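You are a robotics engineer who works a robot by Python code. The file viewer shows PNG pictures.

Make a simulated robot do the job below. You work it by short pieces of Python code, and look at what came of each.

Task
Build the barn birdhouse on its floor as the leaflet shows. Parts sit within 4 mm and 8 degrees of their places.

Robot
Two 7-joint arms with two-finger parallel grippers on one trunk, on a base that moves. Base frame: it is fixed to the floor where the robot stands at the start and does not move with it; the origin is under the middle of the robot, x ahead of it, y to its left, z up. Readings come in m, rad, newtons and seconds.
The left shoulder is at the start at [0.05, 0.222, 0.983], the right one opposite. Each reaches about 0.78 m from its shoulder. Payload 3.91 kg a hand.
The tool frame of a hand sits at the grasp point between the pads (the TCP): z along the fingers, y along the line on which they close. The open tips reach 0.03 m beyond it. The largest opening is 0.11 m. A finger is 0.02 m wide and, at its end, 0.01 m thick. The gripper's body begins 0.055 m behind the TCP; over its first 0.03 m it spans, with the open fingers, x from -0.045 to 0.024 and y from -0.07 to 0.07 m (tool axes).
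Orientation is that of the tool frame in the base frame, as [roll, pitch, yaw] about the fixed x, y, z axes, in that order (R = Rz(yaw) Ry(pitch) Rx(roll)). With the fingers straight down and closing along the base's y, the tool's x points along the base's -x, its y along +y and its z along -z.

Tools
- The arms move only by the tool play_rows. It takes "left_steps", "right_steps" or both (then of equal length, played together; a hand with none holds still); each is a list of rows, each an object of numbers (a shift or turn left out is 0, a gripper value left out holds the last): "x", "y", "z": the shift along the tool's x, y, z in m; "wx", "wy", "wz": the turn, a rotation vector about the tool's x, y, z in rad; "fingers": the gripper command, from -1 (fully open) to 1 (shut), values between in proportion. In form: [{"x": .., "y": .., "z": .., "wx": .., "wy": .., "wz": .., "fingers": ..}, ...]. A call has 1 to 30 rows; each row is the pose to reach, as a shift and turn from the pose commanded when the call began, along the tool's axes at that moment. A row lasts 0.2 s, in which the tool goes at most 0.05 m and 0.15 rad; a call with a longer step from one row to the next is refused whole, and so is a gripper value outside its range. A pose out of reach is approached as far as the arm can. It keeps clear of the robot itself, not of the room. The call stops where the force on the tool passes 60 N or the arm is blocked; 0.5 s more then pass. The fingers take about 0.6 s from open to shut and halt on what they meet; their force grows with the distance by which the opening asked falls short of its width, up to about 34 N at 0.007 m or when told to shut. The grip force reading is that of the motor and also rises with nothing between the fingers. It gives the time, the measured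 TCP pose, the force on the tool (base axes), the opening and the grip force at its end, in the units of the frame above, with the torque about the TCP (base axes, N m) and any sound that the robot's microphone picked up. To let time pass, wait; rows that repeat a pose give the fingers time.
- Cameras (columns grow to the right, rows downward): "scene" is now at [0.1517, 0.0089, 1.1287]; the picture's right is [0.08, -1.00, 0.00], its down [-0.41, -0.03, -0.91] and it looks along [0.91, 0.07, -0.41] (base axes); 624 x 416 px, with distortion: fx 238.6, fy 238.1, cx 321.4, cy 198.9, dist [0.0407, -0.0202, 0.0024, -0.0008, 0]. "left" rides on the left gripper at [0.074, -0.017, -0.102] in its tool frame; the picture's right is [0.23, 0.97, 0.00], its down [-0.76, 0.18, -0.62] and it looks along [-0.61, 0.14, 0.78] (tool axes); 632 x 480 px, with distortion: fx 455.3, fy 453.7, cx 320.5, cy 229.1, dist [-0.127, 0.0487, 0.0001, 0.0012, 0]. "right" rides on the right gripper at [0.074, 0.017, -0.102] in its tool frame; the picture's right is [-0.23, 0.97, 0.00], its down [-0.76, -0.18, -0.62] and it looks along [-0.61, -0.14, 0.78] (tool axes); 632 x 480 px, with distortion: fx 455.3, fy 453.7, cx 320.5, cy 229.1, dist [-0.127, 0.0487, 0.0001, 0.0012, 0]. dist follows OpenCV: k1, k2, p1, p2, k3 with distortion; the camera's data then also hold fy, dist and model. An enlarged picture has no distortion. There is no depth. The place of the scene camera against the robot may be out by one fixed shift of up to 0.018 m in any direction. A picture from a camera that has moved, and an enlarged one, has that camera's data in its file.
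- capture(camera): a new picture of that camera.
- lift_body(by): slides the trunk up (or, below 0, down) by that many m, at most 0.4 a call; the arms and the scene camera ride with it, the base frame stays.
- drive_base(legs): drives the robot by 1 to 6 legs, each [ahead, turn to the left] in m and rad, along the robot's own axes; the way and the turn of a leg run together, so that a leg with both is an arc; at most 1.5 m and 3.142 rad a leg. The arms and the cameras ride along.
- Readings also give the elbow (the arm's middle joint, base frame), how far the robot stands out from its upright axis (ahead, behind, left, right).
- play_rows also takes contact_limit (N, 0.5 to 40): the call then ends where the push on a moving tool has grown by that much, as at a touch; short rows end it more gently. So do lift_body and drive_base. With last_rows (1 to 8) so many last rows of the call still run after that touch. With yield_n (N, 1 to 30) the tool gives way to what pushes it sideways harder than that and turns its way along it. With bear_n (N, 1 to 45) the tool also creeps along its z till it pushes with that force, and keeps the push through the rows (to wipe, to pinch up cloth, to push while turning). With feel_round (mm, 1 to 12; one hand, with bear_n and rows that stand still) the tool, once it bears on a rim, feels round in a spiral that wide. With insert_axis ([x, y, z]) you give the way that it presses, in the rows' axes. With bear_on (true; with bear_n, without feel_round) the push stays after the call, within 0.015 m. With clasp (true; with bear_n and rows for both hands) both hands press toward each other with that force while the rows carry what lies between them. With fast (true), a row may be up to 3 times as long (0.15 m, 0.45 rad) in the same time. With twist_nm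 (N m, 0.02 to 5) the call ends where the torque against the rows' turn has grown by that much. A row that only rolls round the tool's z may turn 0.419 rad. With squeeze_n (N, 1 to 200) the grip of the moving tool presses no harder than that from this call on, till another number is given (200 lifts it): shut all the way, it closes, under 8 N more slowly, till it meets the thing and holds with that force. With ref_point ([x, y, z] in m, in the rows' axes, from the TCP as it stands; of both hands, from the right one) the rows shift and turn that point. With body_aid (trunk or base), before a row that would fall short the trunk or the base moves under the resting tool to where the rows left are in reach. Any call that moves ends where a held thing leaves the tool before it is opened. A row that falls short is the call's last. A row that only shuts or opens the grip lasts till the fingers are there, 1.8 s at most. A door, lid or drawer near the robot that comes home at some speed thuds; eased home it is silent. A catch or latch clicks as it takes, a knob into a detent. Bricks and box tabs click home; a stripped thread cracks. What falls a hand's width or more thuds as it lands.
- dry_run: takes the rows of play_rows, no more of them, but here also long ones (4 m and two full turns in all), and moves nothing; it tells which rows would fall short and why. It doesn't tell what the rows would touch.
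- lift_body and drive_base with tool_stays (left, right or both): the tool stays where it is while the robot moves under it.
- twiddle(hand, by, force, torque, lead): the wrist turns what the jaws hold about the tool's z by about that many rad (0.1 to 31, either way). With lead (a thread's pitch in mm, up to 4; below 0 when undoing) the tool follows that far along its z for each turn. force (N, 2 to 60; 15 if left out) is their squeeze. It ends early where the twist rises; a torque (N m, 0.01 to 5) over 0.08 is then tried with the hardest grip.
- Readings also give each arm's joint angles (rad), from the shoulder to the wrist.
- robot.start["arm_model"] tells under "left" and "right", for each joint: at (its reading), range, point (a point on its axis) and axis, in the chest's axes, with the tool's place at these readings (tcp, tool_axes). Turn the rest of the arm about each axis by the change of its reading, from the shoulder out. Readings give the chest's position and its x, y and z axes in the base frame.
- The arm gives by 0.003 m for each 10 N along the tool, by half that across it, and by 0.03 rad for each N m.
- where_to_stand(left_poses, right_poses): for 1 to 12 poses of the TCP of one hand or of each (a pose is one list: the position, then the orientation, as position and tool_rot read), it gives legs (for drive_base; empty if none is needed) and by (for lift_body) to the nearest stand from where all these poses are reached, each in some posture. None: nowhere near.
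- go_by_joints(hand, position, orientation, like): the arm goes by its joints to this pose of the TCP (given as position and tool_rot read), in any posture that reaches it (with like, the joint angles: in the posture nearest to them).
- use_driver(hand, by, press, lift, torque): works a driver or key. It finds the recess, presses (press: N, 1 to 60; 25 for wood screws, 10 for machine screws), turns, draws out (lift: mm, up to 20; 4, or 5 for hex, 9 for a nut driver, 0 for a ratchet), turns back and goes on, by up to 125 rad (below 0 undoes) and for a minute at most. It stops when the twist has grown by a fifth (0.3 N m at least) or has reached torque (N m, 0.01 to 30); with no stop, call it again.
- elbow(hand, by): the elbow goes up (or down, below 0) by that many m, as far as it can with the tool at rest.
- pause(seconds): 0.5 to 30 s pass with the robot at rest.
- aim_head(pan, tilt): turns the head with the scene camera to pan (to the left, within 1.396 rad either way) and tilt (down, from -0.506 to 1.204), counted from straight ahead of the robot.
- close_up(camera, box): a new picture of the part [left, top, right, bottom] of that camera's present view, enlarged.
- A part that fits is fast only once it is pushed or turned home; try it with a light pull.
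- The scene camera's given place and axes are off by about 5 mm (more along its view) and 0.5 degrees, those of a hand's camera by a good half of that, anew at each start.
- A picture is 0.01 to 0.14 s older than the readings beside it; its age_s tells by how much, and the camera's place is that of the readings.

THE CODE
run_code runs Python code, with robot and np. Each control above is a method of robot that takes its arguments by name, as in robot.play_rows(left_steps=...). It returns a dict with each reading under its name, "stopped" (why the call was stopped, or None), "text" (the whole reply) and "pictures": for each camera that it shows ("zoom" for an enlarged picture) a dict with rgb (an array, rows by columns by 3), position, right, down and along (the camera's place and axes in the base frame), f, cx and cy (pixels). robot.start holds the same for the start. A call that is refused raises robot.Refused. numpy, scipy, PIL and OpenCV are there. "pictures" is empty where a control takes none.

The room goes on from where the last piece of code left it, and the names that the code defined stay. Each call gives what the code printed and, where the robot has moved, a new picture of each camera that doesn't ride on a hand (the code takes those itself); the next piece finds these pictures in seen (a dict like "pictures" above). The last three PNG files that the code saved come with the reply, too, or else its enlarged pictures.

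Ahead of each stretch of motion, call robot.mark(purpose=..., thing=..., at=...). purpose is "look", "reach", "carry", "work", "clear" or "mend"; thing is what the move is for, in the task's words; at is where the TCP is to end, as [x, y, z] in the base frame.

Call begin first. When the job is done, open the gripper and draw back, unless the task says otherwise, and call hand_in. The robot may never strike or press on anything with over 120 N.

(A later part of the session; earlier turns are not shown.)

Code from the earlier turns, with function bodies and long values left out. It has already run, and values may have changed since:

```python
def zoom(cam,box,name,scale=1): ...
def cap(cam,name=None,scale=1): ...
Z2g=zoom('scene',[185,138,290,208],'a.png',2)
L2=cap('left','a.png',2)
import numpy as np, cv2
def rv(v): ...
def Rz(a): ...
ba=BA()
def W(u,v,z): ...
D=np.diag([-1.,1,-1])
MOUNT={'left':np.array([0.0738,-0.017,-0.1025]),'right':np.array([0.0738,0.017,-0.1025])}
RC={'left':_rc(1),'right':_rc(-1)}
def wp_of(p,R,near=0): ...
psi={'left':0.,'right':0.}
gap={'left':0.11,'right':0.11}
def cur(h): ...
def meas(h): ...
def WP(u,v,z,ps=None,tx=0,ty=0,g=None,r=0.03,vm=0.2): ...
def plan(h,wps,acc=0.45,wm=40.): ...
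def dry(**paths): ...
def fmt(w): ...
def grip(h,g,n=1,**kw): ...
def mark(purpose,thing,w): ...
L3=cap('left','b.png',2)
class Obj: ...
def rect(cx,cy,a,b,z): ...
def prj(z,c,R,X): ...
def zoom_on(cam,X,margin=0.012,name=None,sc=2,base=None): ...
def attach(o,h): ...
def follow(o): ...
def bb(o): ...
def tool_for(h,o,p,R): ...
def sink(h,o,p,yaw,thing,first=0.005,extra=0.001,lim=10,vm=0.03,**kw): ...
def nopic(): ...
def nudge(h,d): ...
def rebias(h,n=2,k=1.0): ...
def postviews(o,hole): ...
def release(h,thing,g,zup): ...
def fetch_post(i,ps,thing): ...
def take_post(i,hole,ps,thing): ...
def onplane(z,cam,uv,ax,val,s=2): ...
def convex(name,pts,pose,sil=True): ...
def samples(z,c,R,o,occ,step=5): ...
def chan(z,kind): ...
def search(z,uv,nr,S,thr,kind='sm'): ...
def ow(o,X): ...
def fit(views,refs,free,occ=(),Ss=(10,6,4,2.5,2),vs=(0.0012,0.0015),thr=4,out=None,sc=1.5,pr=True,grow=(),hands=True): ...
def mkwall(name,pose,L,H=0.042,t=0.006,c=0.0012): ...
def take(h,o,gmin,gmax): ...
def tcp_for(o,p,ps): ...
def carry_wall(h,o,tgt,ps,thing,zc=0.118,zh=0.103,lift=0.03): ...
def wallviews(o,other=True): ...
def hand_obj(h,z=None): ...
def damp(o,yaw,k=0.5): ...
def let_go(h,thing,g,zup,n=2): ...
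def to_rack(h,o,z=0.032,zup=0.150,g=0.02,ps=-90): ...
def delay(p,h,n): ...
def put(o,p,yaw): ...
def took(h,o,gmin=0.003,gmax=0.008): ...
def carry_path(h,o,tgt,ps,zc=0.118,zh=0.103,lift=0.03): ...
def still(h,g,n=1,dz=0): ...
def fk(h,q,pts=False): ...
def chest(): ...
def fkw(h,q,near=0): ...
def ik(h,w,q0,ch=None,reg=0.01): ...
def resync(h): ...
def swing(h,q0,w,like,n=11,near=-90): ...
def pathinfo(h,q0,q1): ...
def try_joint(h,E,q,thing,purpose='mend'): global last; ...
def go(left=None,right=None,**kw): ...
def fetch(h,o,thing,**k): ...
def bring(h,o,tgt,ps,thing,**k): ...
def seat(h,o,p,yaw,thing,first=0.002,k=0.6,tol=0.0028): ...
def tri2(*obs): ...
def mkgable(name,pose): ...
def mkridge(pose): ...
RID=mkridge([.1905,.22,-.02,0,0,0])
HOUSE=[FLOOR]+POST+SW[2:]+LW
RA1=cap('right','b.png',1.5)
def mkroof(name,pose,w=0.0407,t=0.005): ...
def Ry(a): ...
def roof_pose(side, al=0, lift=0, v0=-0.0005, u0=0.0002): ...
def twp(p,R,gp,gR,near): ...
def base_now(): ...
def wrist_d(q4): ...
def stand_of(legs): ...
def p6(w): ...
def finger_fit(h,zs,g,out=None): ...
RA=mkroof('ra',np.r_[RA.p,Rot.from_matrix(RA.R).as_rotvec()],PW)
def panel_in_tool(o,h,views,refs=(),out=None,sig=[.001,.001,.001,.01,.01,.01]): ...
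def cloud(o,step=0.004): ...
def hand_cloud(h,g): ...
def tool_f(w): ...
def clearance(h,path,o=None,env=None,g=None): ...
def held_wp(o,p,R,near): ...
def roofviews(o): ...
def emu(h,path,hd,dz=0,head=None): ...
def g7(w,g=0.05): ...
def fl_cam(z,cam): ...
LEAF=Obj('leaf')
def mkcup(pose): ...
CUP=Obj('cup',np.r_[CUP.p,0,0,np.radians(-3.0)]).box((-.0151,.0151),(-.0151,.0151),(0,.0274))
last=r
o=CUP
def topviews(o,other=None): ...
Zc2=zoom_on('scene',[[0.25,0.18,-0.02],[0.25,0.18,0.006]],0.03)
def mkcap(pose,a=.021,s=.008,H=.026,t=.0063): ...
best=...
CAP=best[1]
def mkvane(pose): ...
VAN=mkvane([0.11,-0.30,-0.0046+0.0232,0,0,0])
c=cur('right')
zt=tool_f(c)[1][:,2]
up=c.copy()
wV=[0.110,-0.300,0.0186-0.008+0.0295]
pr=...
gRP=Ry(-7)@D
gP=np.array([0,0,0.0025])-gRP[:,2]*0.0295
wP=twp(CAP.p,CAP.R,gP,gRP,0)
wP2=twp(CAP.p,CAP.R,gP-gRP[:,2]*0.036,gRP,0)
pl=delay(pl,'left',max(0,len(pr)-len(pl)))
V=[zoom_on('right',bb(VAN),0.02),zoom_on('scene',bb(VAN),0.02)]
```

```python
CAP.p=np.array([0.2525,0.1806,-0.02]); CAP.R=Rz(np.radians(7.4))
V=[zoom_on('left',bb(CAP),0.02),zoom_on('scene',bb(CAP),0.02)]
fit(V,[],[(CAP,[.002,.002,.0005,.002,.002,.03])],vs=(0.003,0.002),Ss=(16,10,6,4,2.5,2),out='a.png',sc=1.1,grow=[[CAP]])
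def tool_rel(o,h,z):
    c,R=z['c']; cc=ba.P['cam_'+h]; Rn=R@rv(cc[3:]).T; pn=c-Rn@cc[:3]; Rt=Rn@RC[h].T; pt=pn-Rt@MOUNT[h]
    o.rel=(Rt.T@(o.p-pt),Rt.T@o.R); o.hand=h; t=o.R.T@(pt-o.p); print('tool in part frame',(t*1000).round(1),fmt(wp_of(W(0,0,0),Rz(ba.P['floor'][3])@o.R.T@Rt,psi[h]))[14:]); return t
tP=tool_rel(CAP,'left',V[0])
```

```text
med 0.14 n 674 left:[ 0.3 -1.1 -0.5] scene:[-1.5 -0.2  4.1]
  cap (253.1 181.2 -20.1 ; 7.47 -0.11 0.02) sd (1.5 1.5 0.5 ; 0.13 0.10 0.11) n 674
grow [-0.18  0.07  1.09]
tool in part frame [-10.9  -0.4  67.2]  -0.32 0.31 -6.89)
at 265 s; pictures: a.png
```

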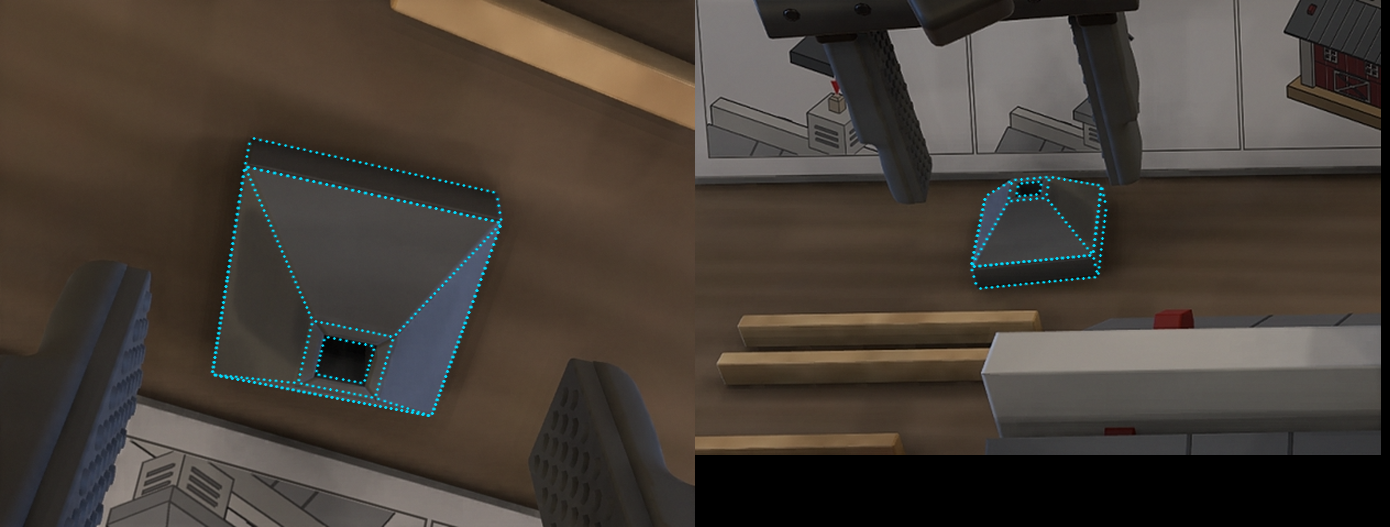

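```python
import inspect
s=cap('scene','s.png',2); l=cap('left','l.png',1.5); r=cap('right','r.png',1.5)
print(fmt(cur('left')),fmt(meas('left')),gap, fmt(cur('right')),fmt(meas('right')))
print(fmt(CAP.wp()),fmt(VAN.wp()),fmt(CUP.wp()))
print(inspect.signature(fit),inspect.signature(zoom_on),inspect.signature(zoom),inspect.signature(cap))
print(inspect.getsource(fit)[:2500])
```

```text
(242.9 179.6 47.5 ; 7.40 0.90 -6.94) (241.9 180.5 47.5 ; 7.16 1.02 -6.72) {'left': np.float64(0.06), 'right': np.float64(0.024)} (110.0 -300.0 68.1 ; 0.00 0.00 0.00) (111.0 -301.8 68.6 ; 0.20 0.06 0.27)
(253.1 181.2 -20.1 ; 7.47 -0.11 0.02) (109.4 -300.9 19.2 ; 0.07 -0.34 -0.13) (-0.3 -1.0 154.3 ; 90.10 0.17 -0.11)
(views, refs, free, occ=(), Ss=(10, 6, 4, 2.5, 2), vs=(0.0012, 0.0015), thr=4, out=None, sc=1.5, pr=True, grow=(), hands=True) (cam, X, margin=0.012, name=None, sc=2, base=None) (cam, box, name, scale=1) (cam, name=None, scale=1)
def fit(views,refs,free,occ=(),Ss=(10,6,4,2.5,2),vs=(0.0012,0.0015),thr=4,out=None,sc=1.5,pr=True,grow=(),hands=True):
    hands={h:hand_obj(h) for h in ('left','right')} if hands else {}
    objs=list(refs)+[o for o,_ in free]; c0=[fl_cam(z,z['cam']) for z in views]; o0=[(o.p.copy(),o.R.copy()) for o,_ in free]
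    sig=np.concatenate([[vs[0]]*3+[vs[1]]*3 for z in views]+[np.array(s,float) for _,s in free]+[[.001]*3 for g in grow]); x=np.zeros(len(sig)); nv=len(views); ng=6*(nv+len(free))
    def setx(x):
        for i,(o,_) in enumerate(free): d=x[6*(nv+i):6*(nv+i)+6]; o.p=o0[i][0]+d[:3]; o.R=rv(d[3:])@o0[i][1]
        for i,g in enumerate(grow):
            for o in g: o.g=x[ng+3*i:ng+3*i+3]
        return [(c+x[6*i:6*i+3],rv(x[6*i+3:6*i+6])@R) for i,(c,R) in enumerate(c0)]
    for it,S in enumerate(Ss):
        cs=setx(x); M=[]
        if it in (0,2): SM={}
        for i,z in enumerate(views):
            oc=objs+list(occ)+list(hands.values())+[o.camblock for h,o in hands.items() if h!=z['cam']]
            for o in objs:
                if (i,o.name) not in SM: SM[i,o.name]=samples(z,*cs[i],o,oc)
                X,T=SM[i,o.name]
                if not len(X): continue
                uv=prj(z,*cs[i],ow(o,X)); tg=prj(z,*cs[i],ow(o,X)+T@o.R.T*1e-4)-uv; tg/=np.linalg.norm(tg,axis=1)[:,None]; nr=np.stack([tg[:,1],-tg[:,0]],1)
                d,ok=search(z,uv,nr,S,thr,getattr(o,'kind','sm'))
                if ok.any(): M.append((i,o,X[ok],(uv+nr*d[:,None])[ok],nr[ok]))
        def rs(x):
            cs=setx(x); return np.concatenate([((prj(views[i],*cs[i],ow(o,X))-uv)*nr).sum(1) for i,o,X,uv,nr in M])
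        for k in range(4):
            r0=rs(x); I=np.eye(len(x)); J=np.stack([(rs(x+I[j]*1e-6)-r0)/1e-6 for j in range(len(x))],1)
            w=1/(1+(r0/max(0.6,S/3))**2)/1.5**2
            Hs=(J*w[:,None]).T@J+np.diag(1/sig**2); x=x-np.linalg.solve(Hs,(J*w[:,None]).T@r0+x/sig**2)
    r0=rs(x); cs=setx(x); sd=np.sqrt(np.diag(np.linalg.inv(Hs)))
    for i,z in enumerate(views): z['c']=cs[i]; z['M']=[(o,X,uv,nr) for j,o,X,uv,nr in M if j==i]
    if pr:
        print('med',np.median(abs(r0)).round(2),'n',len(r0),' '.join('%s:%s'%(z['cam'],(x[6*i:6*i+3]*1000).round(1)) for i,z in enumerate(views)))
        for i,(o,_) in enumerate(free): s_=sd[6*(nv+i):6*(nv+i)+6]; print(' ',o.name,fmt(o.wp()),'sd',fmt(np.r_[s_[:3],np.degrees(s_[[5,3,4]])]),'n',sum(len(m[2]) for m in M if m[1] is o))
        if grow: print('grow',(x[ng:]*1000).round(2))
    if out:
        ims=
at 265 s; pictures: s.png, l.png, r.png
```

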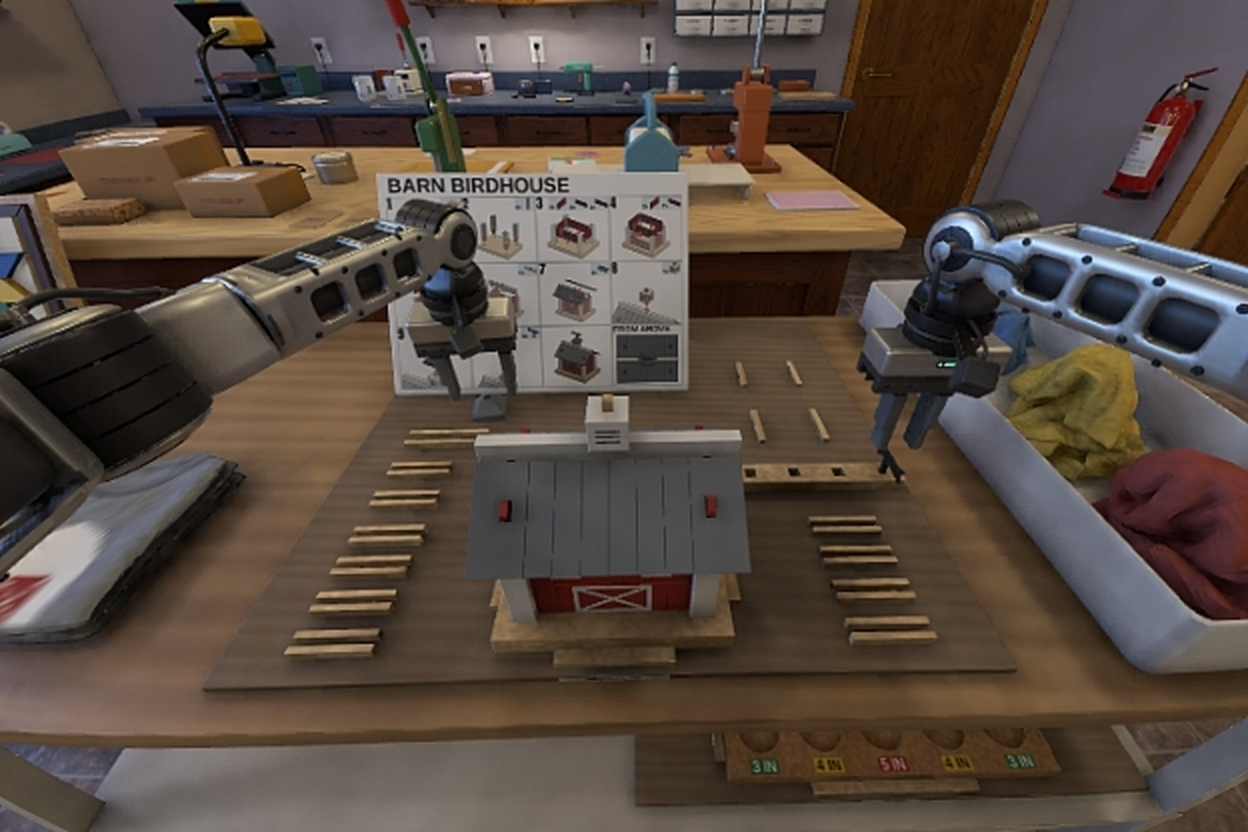

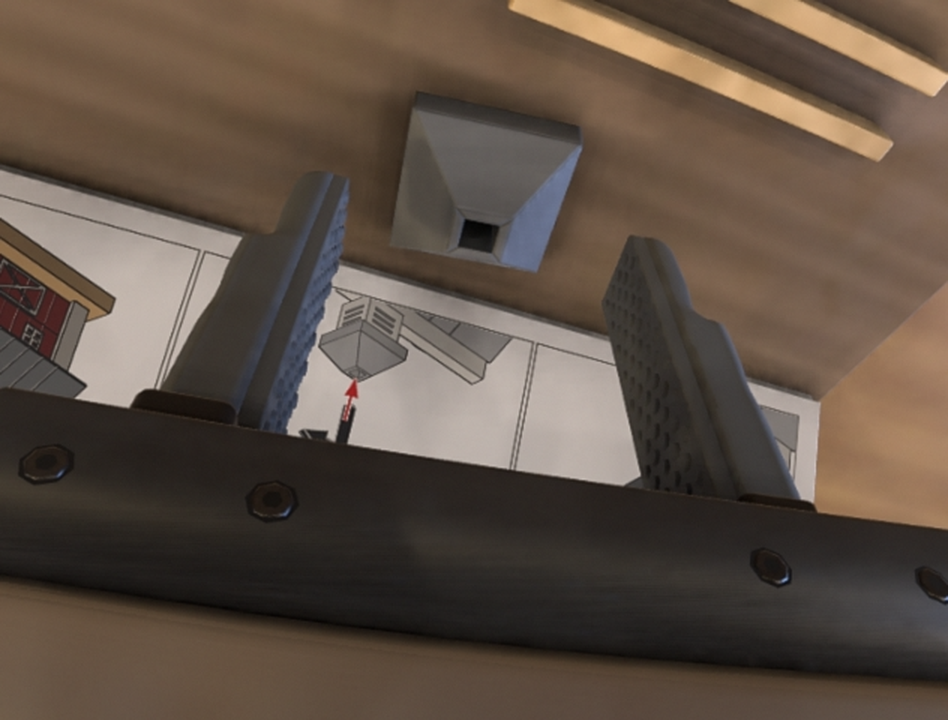

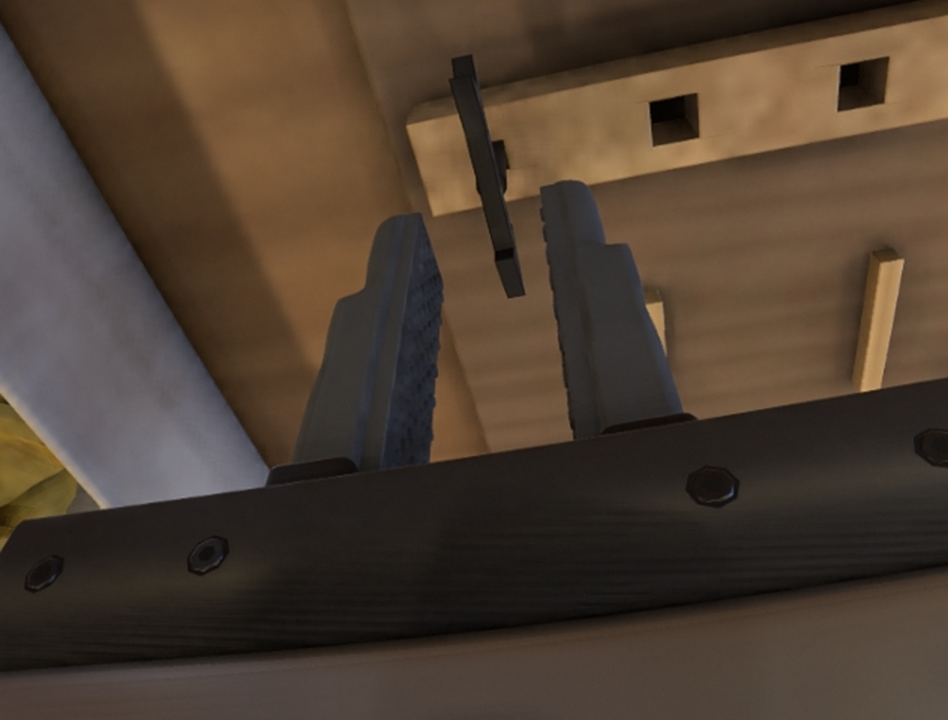

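```python
old=CAP
CAPn=mkcap(old.wp(),a=.021,s=.010,H=.0265,t=.0065); CAPn.p=old.p.copy(); CAPn.R=old.R.copy()
for k in ('kind',):
    if hasattr(old,k): setattr(CAPn,k,getattr(old,k))
V=[zoom_on('left',bb(CAPn),0.012),zoom_on('scene',bb(CAPn),0.012)]
fit(V,[],[(CAPn,[.002,.002,.0004,.003,.003,.03])],vs=(0.002,0.002),out='a.png',sc=1.0)
tP2=tool_rel(CAPn,'left',V[0]); print(tP,tP2)
```

```text
med 0.35 n 707 left:[ 0.  -0.6 -1.1] scene:[-0.1  0.4  2.5]
  cap (253.1 181.4 -20.2 ; 7.50 -0.18 0.48) sd (1.2 1.2 0.4 ; 0.12 0.12 0.11) n 707
tool in part frame [-11.5  -0.2  66.8]  -0.35 0.21 -7.51)
[-0.0109 -0.0004  0.0672] [-0.0115 -0.0002  0.0668]
at 265 s; pictures: a.png
```

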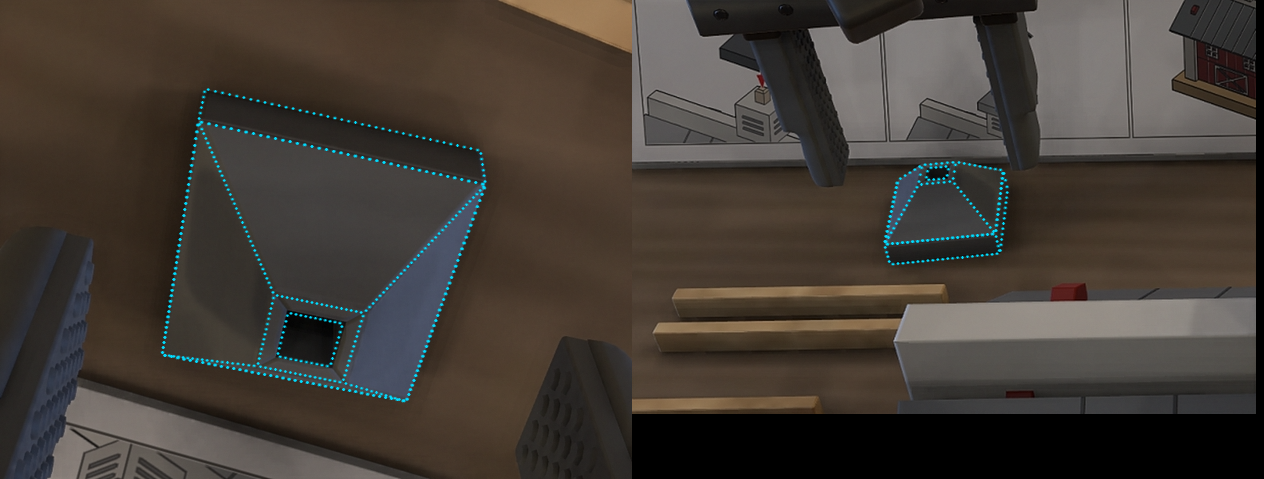

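```python
CAP=CAPn; tPm=(tP+tP2)/2
gP=np.array([-0.0036,0,0.0322])
wl=cur('left').copy(); wl[:3]+=Rz(np.radians(7.5))@(gP-tPm)
V=[zoom_on('right',bb(VAN),0.012),zoom_on('scene',bb(VAN),0.012)]
fit(V,[],[(VAN,[.002,.002,.0006,.005,.005,.03])],vs=(0.002,0.002),out='a.png',sc=1.0)
tV=tool_rel(VAN,'right',V[0])
wr=cur('right').copy(); wr[:3]+=np.array([0.016,0,0.0235])-tV
print(fmt(wl),fmt(wr))
pl=plan('left',[WP(*wl,g=0.056,vm=0.06)]); 
wr0=wr.copy(); wr0[2]+=0.014
pr_=plan('right',[WP(*wr0,g=0.022,r=0.01,vm=0.08),WP(*wr,g=0.022,vm=0.05)])
print(len(pl),len(pr_))
print(dry(left=pl)); print(dry(right=pr_))
```

```text
med 0.16 n 322 right:[ 0.2 -0.1 -0.5] scene:[ 0.   0.4 -0. ]
  vane (109.3 -301.2 19.3 ; 0.07 -0.31 -0.20) sd (1.3 1.3 0.6 ; 0.13 0.19 0.21) n 322
tool in part frame [ 2.  -1.  48.9]  0.13 0.36 0.49)
(250.4 180.9 12.7 ; 7.40 0.90 -6.94) (124.0 -299.0 42.7 ; 0.00 0.00 0.00)
4 4
rows [4] every row is in reach
None
rows [4] every row is in reach
None
at 265 s; pictures: scene, a.png
```

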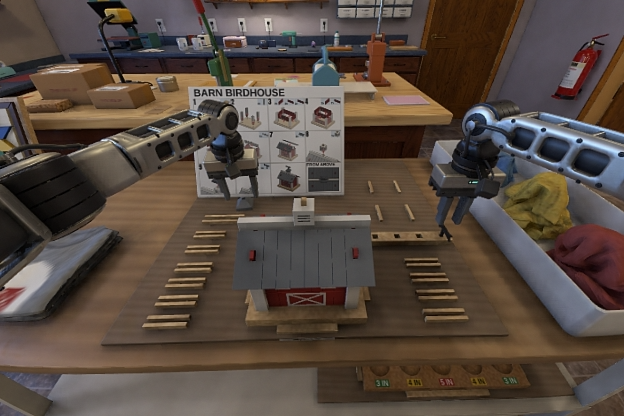

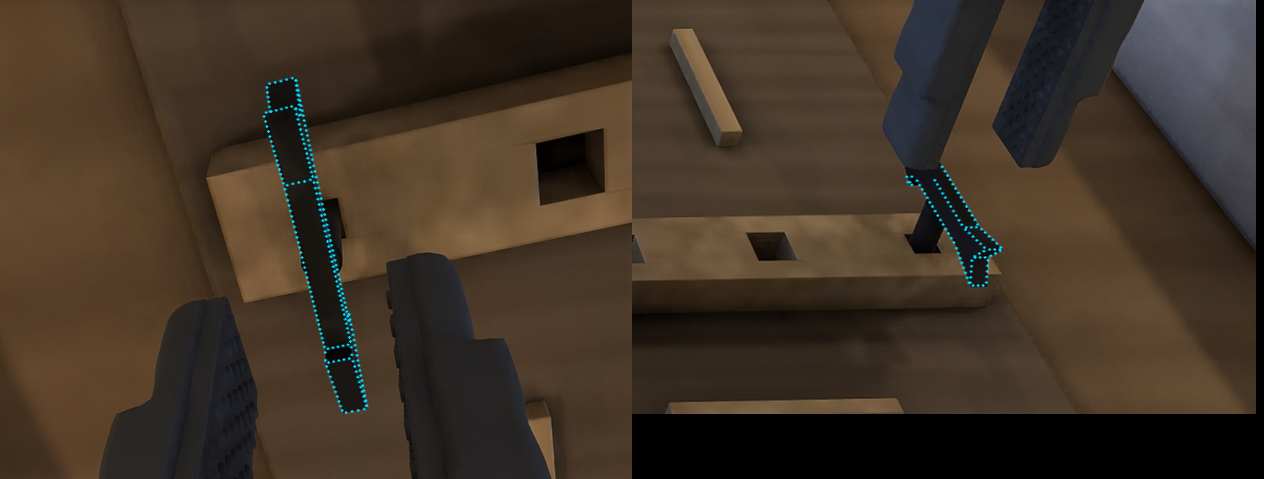

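```python
mark('reach','cap',wl); go(left=pl)
V=[zoom_on('left',bb(CAP),0.02),zoom_on('scene',bb(CAP),0.02)]
fit(V,[],[(CAP,[.002,.002,.0004,.003,.003,.01])],vs=(0.002,0.002),out='a.png',sc=1.0)
tP=tool_rel(CAP,'left',V[0])
```

```text
left t 266.6 cmd (250.4 180.9 12.7 ; 7.40 0.90 -6.94) err (0.6 -0.7 0.9 ; 0.26 0.16 -0.25) F [-0.7  0.1 -0.2] gap 0.0557 0.0 q [ 1.3  0.5 -1.2  0.7  1.2 -1.4  0.5]
med 0.18 n 619 left:[-0.2  0.3 -0.3] scene:[0.2 0.3 2. ]
  cap (253.1 180.8 -20.2 ; 7.36 -0.27 0.35) sd (1.2 1.2 0.4 ; 0.12 0.12 0.13) n 619
tool in part frame [-1.5 -0.1 32.9]  0.19 0.38 -7.65)
at 267 s; pictures: scene, a.png
```

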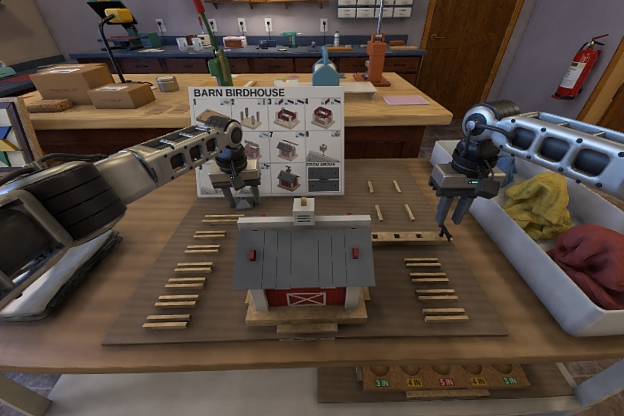

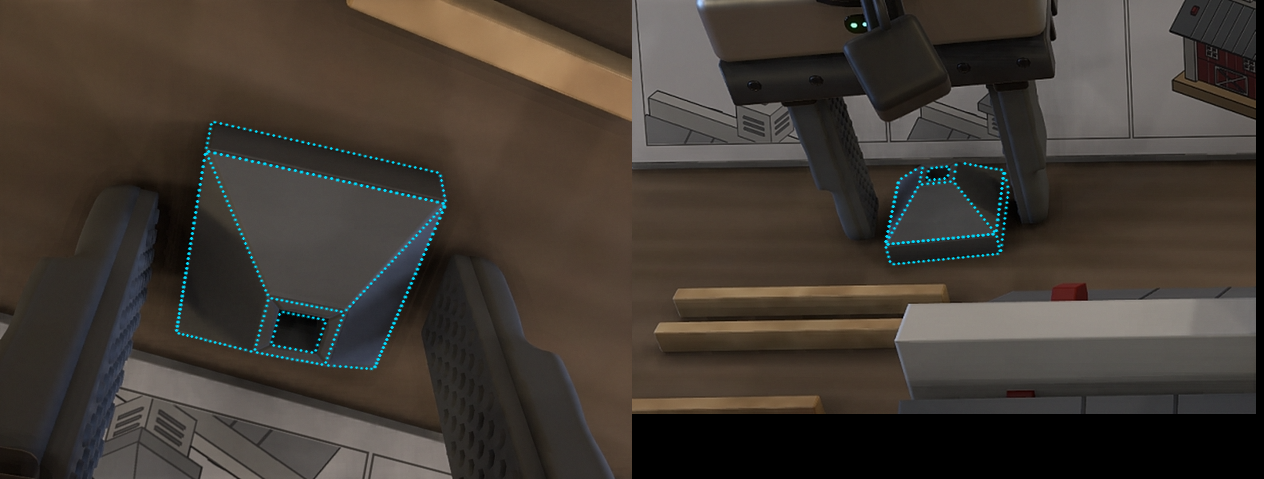

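```python
r=grip('left',0.035)
V=[zoom_on('left',bb(CAP),0.02),zoom_on('scene',bb(CAP),0.02)]
fit(V,[],[(CAP,[.002,.002,.0006,.01,.01,.01])],vs=(0.002,0.002),out='a.png',sc=1.0)
tP=tool_rel(CAP,'left',V[0])
print(last['text'])
```

```text
left t 267.4 cmd (250.4 180.9 12.7 ; 7.40 0.90 -6.94) err (0.6 -0.6 0.8 ; 0.27 0.16 -0.25) F [-0.   0.1  0.3] gap 0.0413 34.2 q [ 1.3  0.5 -1.2  0.7  1.2 -1.4  0.5]
med 0.19 n 477 left:[-0.3 -0.  -0.4] scene:[0.5 0.1 1.6]
  cap (252.9 180.7 -20.3 ; 8.03 -0.44 -0.10) sd (1.3 1.2 0.6 ; 0.16 0.20 0.21) n 477
tool in part frame [-1.3 -0.4 32.6]  -0.50 0.51 -7.25)
t: 267.4
left_position: [1.0498, 0.2627, 0.7819]
left_tool_rot: [3.14, 0.126, 2.983]
left_force: [0.0, 0.1, 0.3]
left_mean force: [0.08, 0.3, -0.3]
left_ft_torque: [0.0, 0.0, -0.01]
left_finger_gap: 0.0413
left_finger_force: 34.2
left_joint angles: [1.276, 0.457, -1.204, 0.681, 1.162, -1.4, 0.515]
left_elbow: [0.7878, 0.4281, 0.9928]
right_position: [0.7782, -0.158, 0.8374]
right_tool_rot: [3.141, -0.005, 2.851]
right_force: [-0.6, -1.1, 0.0]
right_mean force: [-0.21, 0.08, -0.1]
right_ft_torque: [0.03, 0.0, 0.0]
right_finger_gap: 0.0247
right_finger_force: 0.0
right_joint angles: [1.449, 0.44, -1.475, 1.026, -1.684, 1.553, -2.747]
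right_elbow: [0.4906, -0.1656, 1.0324]
left joints allow a turn about the tool's z of: [3.491, -2.443]
trunk travel left (down, up): [-0.309, 0.174]
robot x, y, heading: [0.3541, 0.2728, -0.484]
stands out: [0.664, 0.293, 0.401, 0.395]
chest position: [0.355, 0.2783, 1.0664]
chest axes: [[0.8866, -0.4625, 0.0], [0.4625, 0.8866, 0.0], [0.0, 0.0, 1.0]]
head pan, tilt: [0.168, 0.658]
stops so far: 1
at 267 s; pictures: scene, a.png
```

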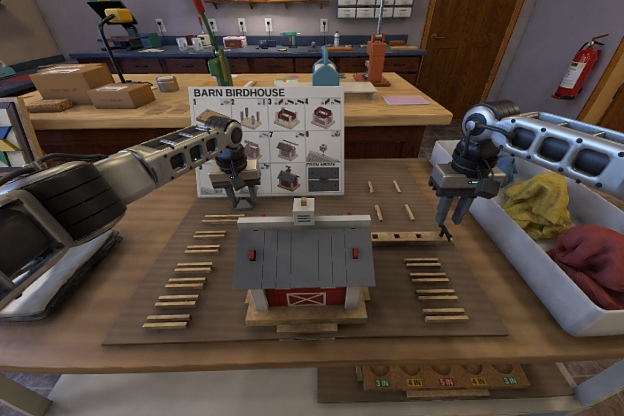

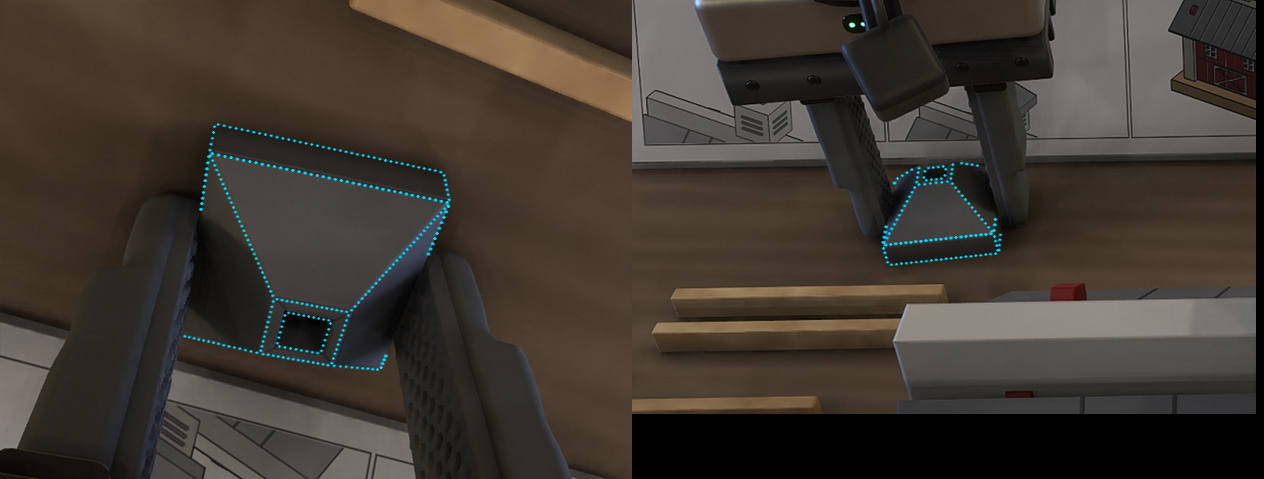

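```python
X=np.vstack([bb(RID),bb(CUP)])
V=[zoom_on('scene',np.vstack([bb(RID),bb(RA),bb(CUP)]),0.006),zoom_on('scene',bb(CUP),0.02)]
p0=CUP.p.copy();R0=CUP.R.copy()
fit(V,[RID,RA],[(CUP,[.0007,.001,.0007,.005,.005,.02])],occ=HOUSE,vs=(0.002,0.002),out='a.png',sc=1.0)
print(p0, CUP.p, fmt(RID.wp()))
hov=held_wp(CAP,np.array([-0.0003,-0.001,0.2045]),Rz(np.radians(-90)),-90); print(fmt(hov))
c=cur('left')
path=plan('left',[WP(c[0]-0.006,c[1],c[2]+0.035,*c[3:6],r=0.02,vm=0.12),WP(0.17,0.145,0.19,-25,0,-5,r=0.06),WP(0.03,0.03,0.275,-85,hov[4],hov[5],r=0.035),WP(*hov,vm=0.12)])
print(len(path)); clearance('left',path,CAP,env=HOUSE+[LEAF],g=0.042); dry(left=path)
print(np.round(path,3))
```

```text
med 0.3 n 634 scene:[0.2 0.1 0.3] scene:[-0.1  0.1  0.3]
  cup (-0.3 -0.5 154.4 ; 90.34 0.34 0.06) sd (0.4 0.1 0.4 ; 0.17 0.15 0.17) n 298
[-0.0003 -0.001   0.1543] [-0.0003 -0.0005  0.1544] (0.3 -0.4 122.6 ; 0.08 0.10 0.05)
(-0.7 0.3 237.1 ; -90.50 -7.25 -0.51)
17
clear (hand,part) mm [(27, 18), (43, 34), (67, 63), (84, 93), (97, 102), (95, 91), (90, 88), (89, 87), (83, 84), (80, 81), (72, 76), (58, 62), (54, 53), (48, 44), (37, 33), (25, 19), (23, 13)]
rows [17] every row is in reach
[[  0.249   0.181   0.021   7.4     0.902  -6.942   0.035]
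 [  0.244   0.18    0.044   6.724   0.883  -6.901   0.035]
 [  0.23    0.174   0.075   1.099   0.726  -6.564   0.035]
 [  0.213   0.166   0.109  -6.451   0.516  -6.112   0.035]
 [  0.195   0.157   0.142 -14.011   0.304  -5.658   0.035]
 [  0.178   0.147   0.169 -21.651  -0.089  -5.171   0.035]
 [  0.16    0.135   0.19  -29.275  -0.702  -4.65    0.035]
 [  0.142   0.122   0.206 -36.883  -1.47   -4.104   0.035]
 [  0.125   0.108   0.218 -44.477  -2.355  -3.541   0.035]
 [  0.107   0.093   0.228 -52.066  -3.273  -2.972   0.035]
 [  0.089   0.079   0.239 -59.656  -4.19   -2.404   0.035]
 [  0.071   0.064   0.25  -67.246  -5.108  -1.835   0.035]
 [  0.054   0.049   0.261 -74.836  -6.025  -1.267   0.035]
 [  0.034   0.033   0.266 -82.361  -6.856  -0.752   0.035]
 [  0.016   0.016   0.257 -87.463  -7.236  -0.517   0.035]
 [  0.004   0.005   0.243 -89.7    -7.254  -0.505   0.035]
 [ -0.001   0.      0.237 -90.495  -7.254  -0.505   0.035]]
at 267 s; pictures: scene, a.png
```

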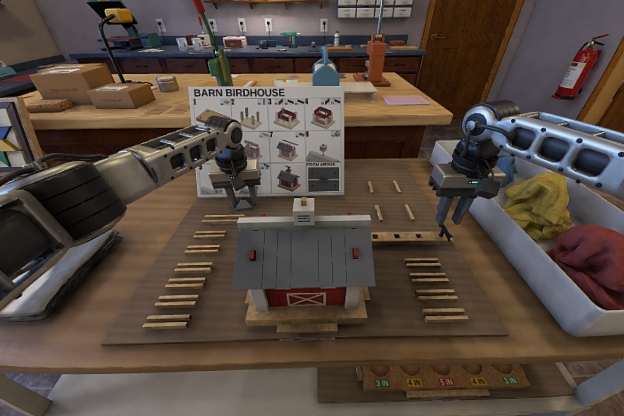

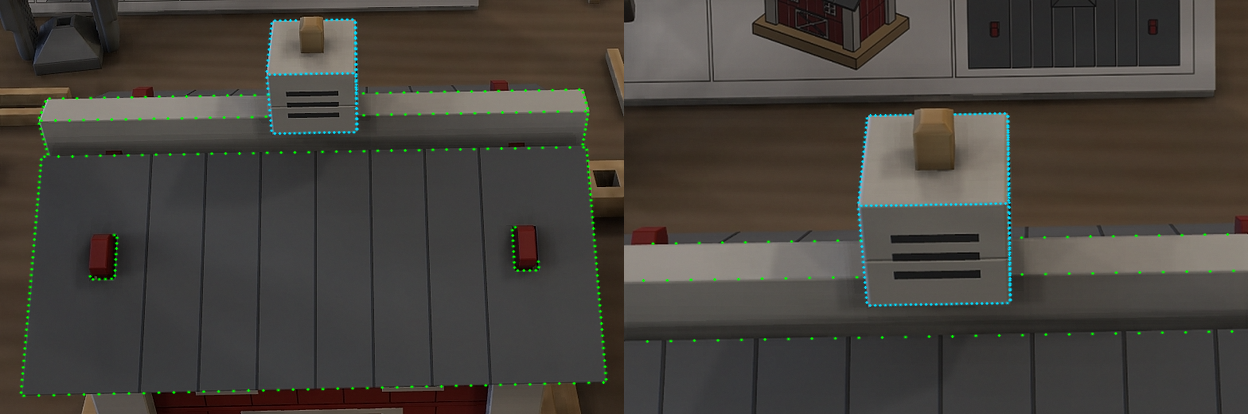

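```python
mark('carry','cap',hov); go(left=path); follow(CAP)
def capviews():
    X=np.vstack([bb(CAP),bb(CUP)])
    return [zoom_on('scene',np.vstack([bb(RID),bb(RA),bb(CAP)]),0.006),zoom_on('scene',X,0.008),zoom_on('left',X,0.015)]
V=capviews()
fit(V,[RID,RA,CUP],[(CAP,[.002,.002,.002,.015,.015,.015])],occ=HOUSE,vs=(0.002,0.002),out='a.png',sc=1.0)
tool_rel(CAP,'left',V[2])
```

```text
left t 271.2 cmd (-0.7 0.3 237.1 ; -90.50 -7.25 -0.51) err (0.0 -2.3 0.1 ; 0.15 -0.06 -0.11) F [ 0.1 -0.2 -0.3] gap 0.0413 33.8 q [ 1.7  0.6 -1.3  1.8  1.8 -1.7 -0.1]
med 0.33 n 1243 scene:[ 0.1 -0.2  0.1] scene:[-0.9 -0.7  1. ] left:[-0.7  2.1  0.1]
  cap (-1.0 -1.0 204.4 ; -89.90 -0.16 -0.29) sd (0.1 0.1 0.1 ; 0.12 0.17 0.18) n 574
tool in part frame [-1.1 -0.3 32.2]  -0.56 0.31 -7.37)
at 271 s; pictures: scene, a.png
```

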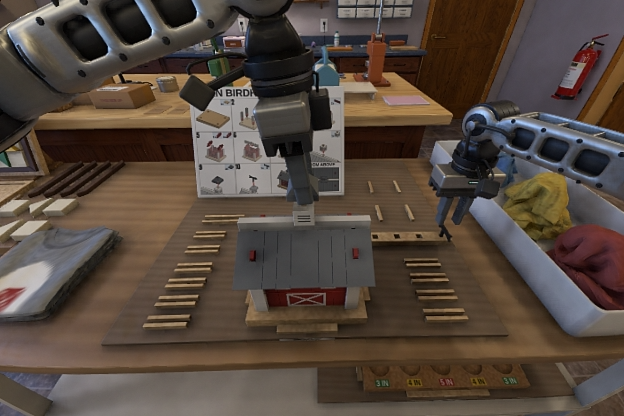

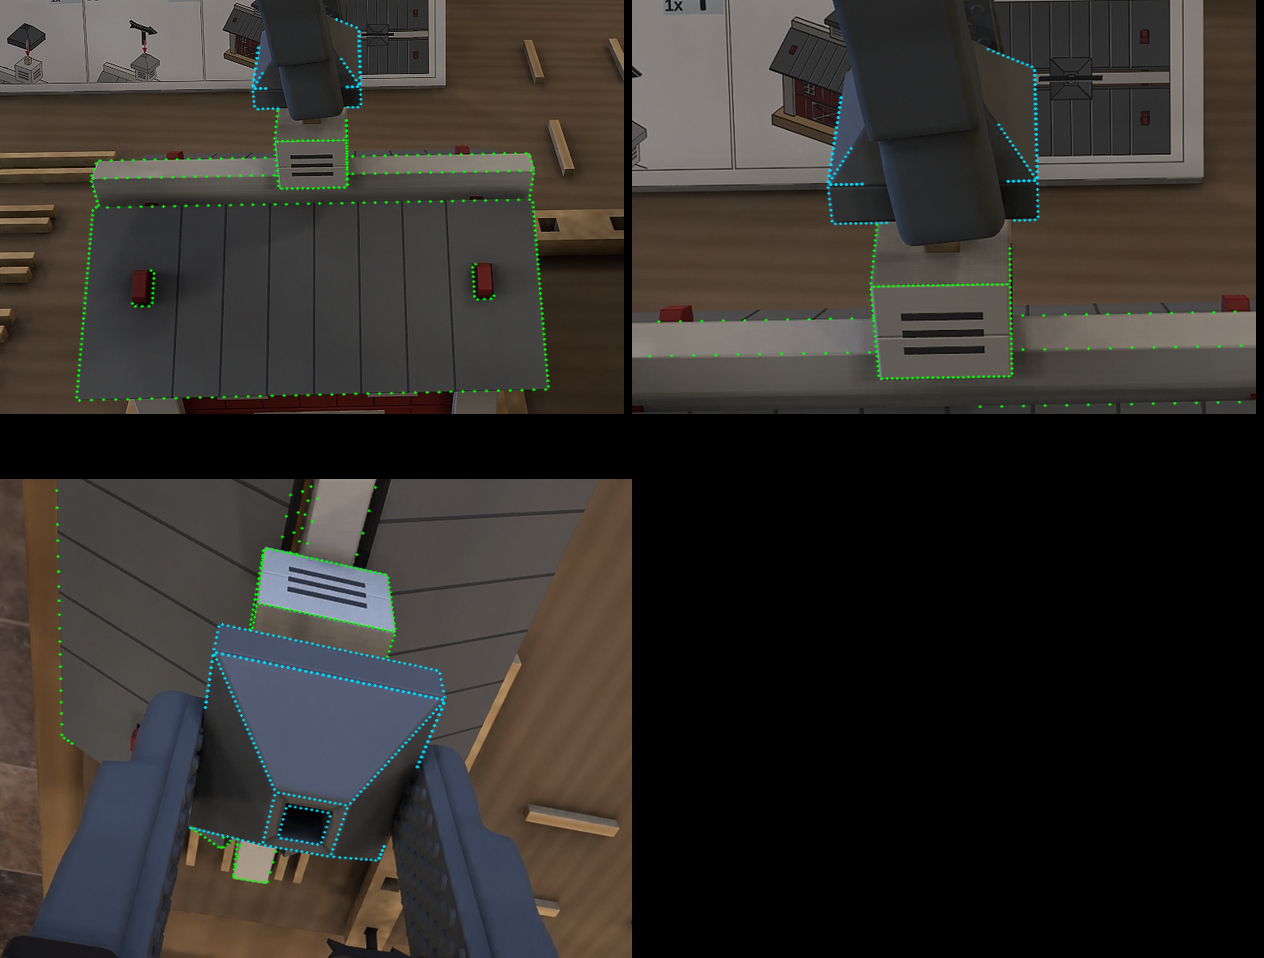

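```python
damp(CAP,-90,0.5)
ztop=CUP.p[2]+0.0274
r=sink('left',CAP,[CUP.p[0],CUP.p[1],ztop],-89.8,'cap',first=0.006,extra=0.003,lim=7,vm=0.02)
follow(CAP); V=capviews()
fit(V,[RID,RA,CUP],[(CAP,[.002,.002,.002,.015,.015,.015])],occ=HOUSE,vs=(0.002,0.002),out='a.png',sc=1.0)
tool_rel(CAP,'left',V[2]); print(ztop)
```

```text
left t 272.9 cmd (-0.0 0.7 211.5 ; -90.38 -7.17 -0.38) err (0.0 0.3 1.8 ; 0.04 -0.25 -0.30) F [-0.6  1.4  5.4] gap 0.0413 33.6 q [ 1.7  0.6 -1.3  1.8  1.7 -1.7 -0.1]
stopped None left to go -1.4
med 0.4 n 1213 scene:[ 0.1 -1.7  0.3] scene:[-0.4 -1.4  1.1] left:[-0.4  0.3  0.9]
  cap (-0.5 -0.1 181.7 ; -89.83 -0.29 -0.29) sd (0.1 0.1 0.1 ; 0.10 0.16 0.16) n 638
tool in part frame [-0.6 -0.3 32.3]  -0.52 0.38 -7.12)
0.18181681809759054
at 273 s; pictures: scene, a.png
```

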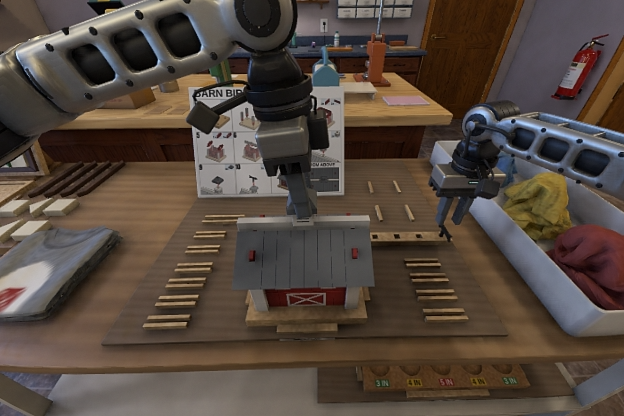

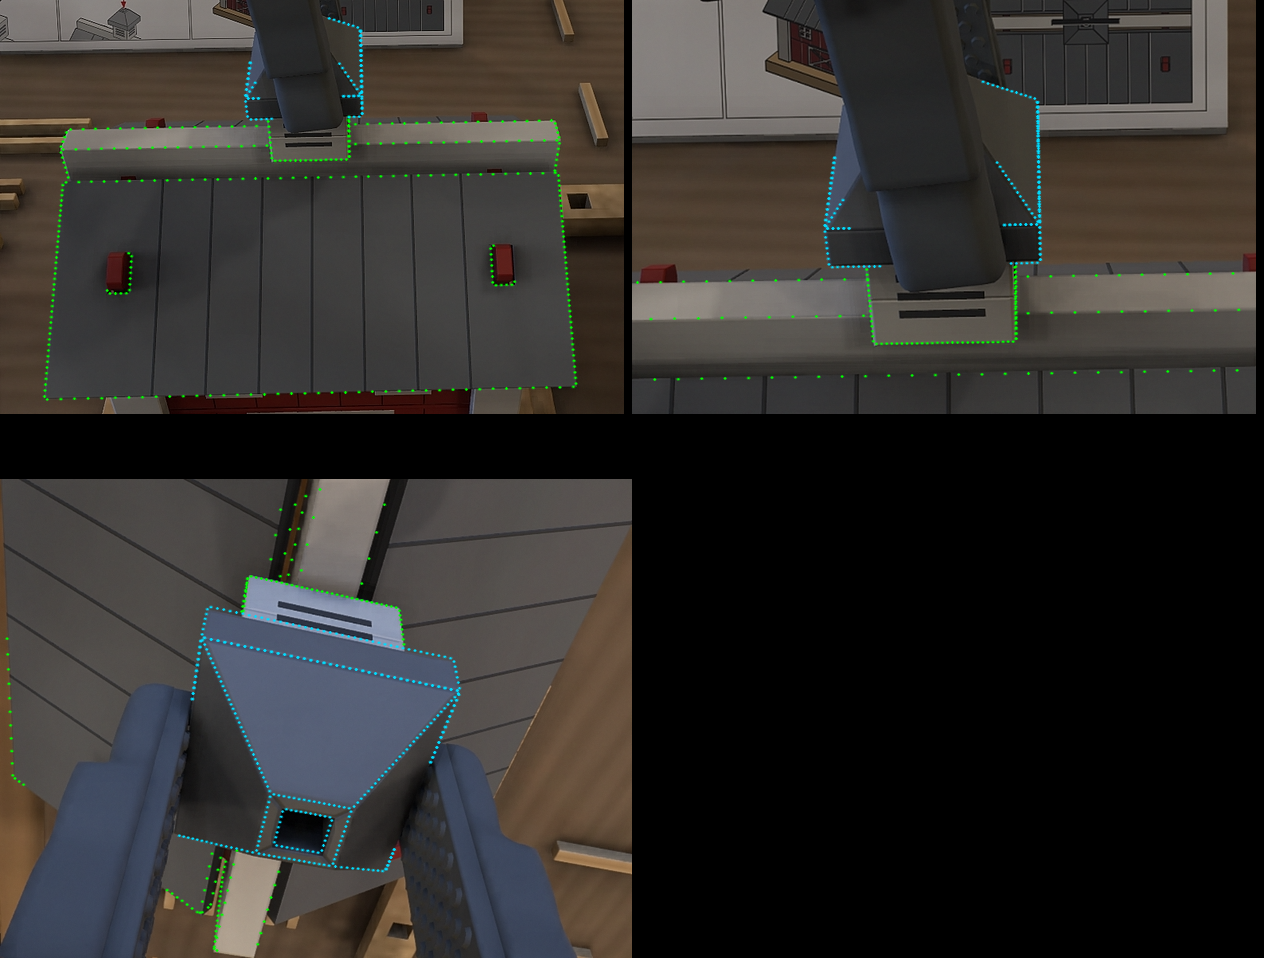

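```python
c=cur('left')
let_go('left','cap',0.062,0.29)
c=cur('left')
pl=plan('left',[WP(c[0],c[1]+0.005,c[2]+0.05,*c[3:6],g=0.064,r=0.02,vm=0.12),WP(-0.02,0.19,0.29,-90,-25,0,g=0.07)])
clearance('left',pl,None,env=HOUSE+[CAP])
pr_=plan('right',[WP(*wr0,g=0.022,r=0.01,vm=0.08),WP(*wr,g=0.022,vm=0.05)])
pr_=delay(pr_,'right',max(0,len(pl)-len(pr_)))
mark('reach','weather vane',wr); go(left=pl,right=pr_)
V=[zoom_on('right',bb(VAN),0.012),zoom_on('scene',bb(VAN),0.012)]
fit(V,[],[(VAN,[.002,.002,.0006,.005,.005,.01])],vs=(0.002,0.002),out='a.png',sc=1.0)
tV=tool_rel(VAN,'right',V[0])
X=np.vstack([bb(CAP),bb(CUP)])
V=[zoom_on('scene',np.vstack([bb(RID),bb(RA),bb(CAP)]),0.006),zoom_on('scene',X,0.008),zoom_on('left',X,0.025)]
fit(V,[RID,RA,CUP],[(CAP,[.002,.002,.002,.015,.015,.015])],occ=HOUSE,vs=(0.002,0.002),out='b.png',sc=1.0)
```

```text
clear (hand,part) mm [(1, None), (3, None), (27, None), (41, None), (58, None), (86, None), (116, None), (129, None), (134, None)]
left t 275.8 cmd (-20.0 190.0 290.0 ; -90.00 -25.00 0.00) err (0.1 1.2 -0.6 ; -0.04 -0.18 0.16) F [ 0.1  0.1 -0.1] gap 0.0694 0.0 q [ 1.7  1.3 -1.1  2.   2.1 -1.7 -0.6]
right t 275.8 cmd (124.0 -299.0 42.7 ; 0.00 0.00 0.00) err (-0.3 0.1 0.9 ; 0.19 0.05 0.25) F [ 0.1  0.  -0.3] gap 0.0225 0.1 q [ 1.4  0.4 -1.5  0.9 -1.7  1.5 -2.8]
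med 0.18 n 342 right:[-0.1 -0.3 -0.7] scene:[ 0.3  0.3 -0.2]
  vane (109.1 -301.1 19.3 ; 0.04 -0.36 -0.16) sd (1.3 1.2 0.6 ; 0.12 0.19 0.21) n 342
tool in part frame [14.5  1.5 23.8]  0.19 0.41 0.36)
med 0.38 n 1532 scene:[-0.  -1.   0.2] scene:[-0.8 -0.7  1.5] left:[-0.8 -0.2  1.4]
  cap (-0.3 -0.3 181.8 ; -89.89 -0.03 -0.21) sd (0.1 0.1 0.1 ; 0.11 0.14 0.15) n 900
at 276 s; pictures: scene, a.png, b.png
```

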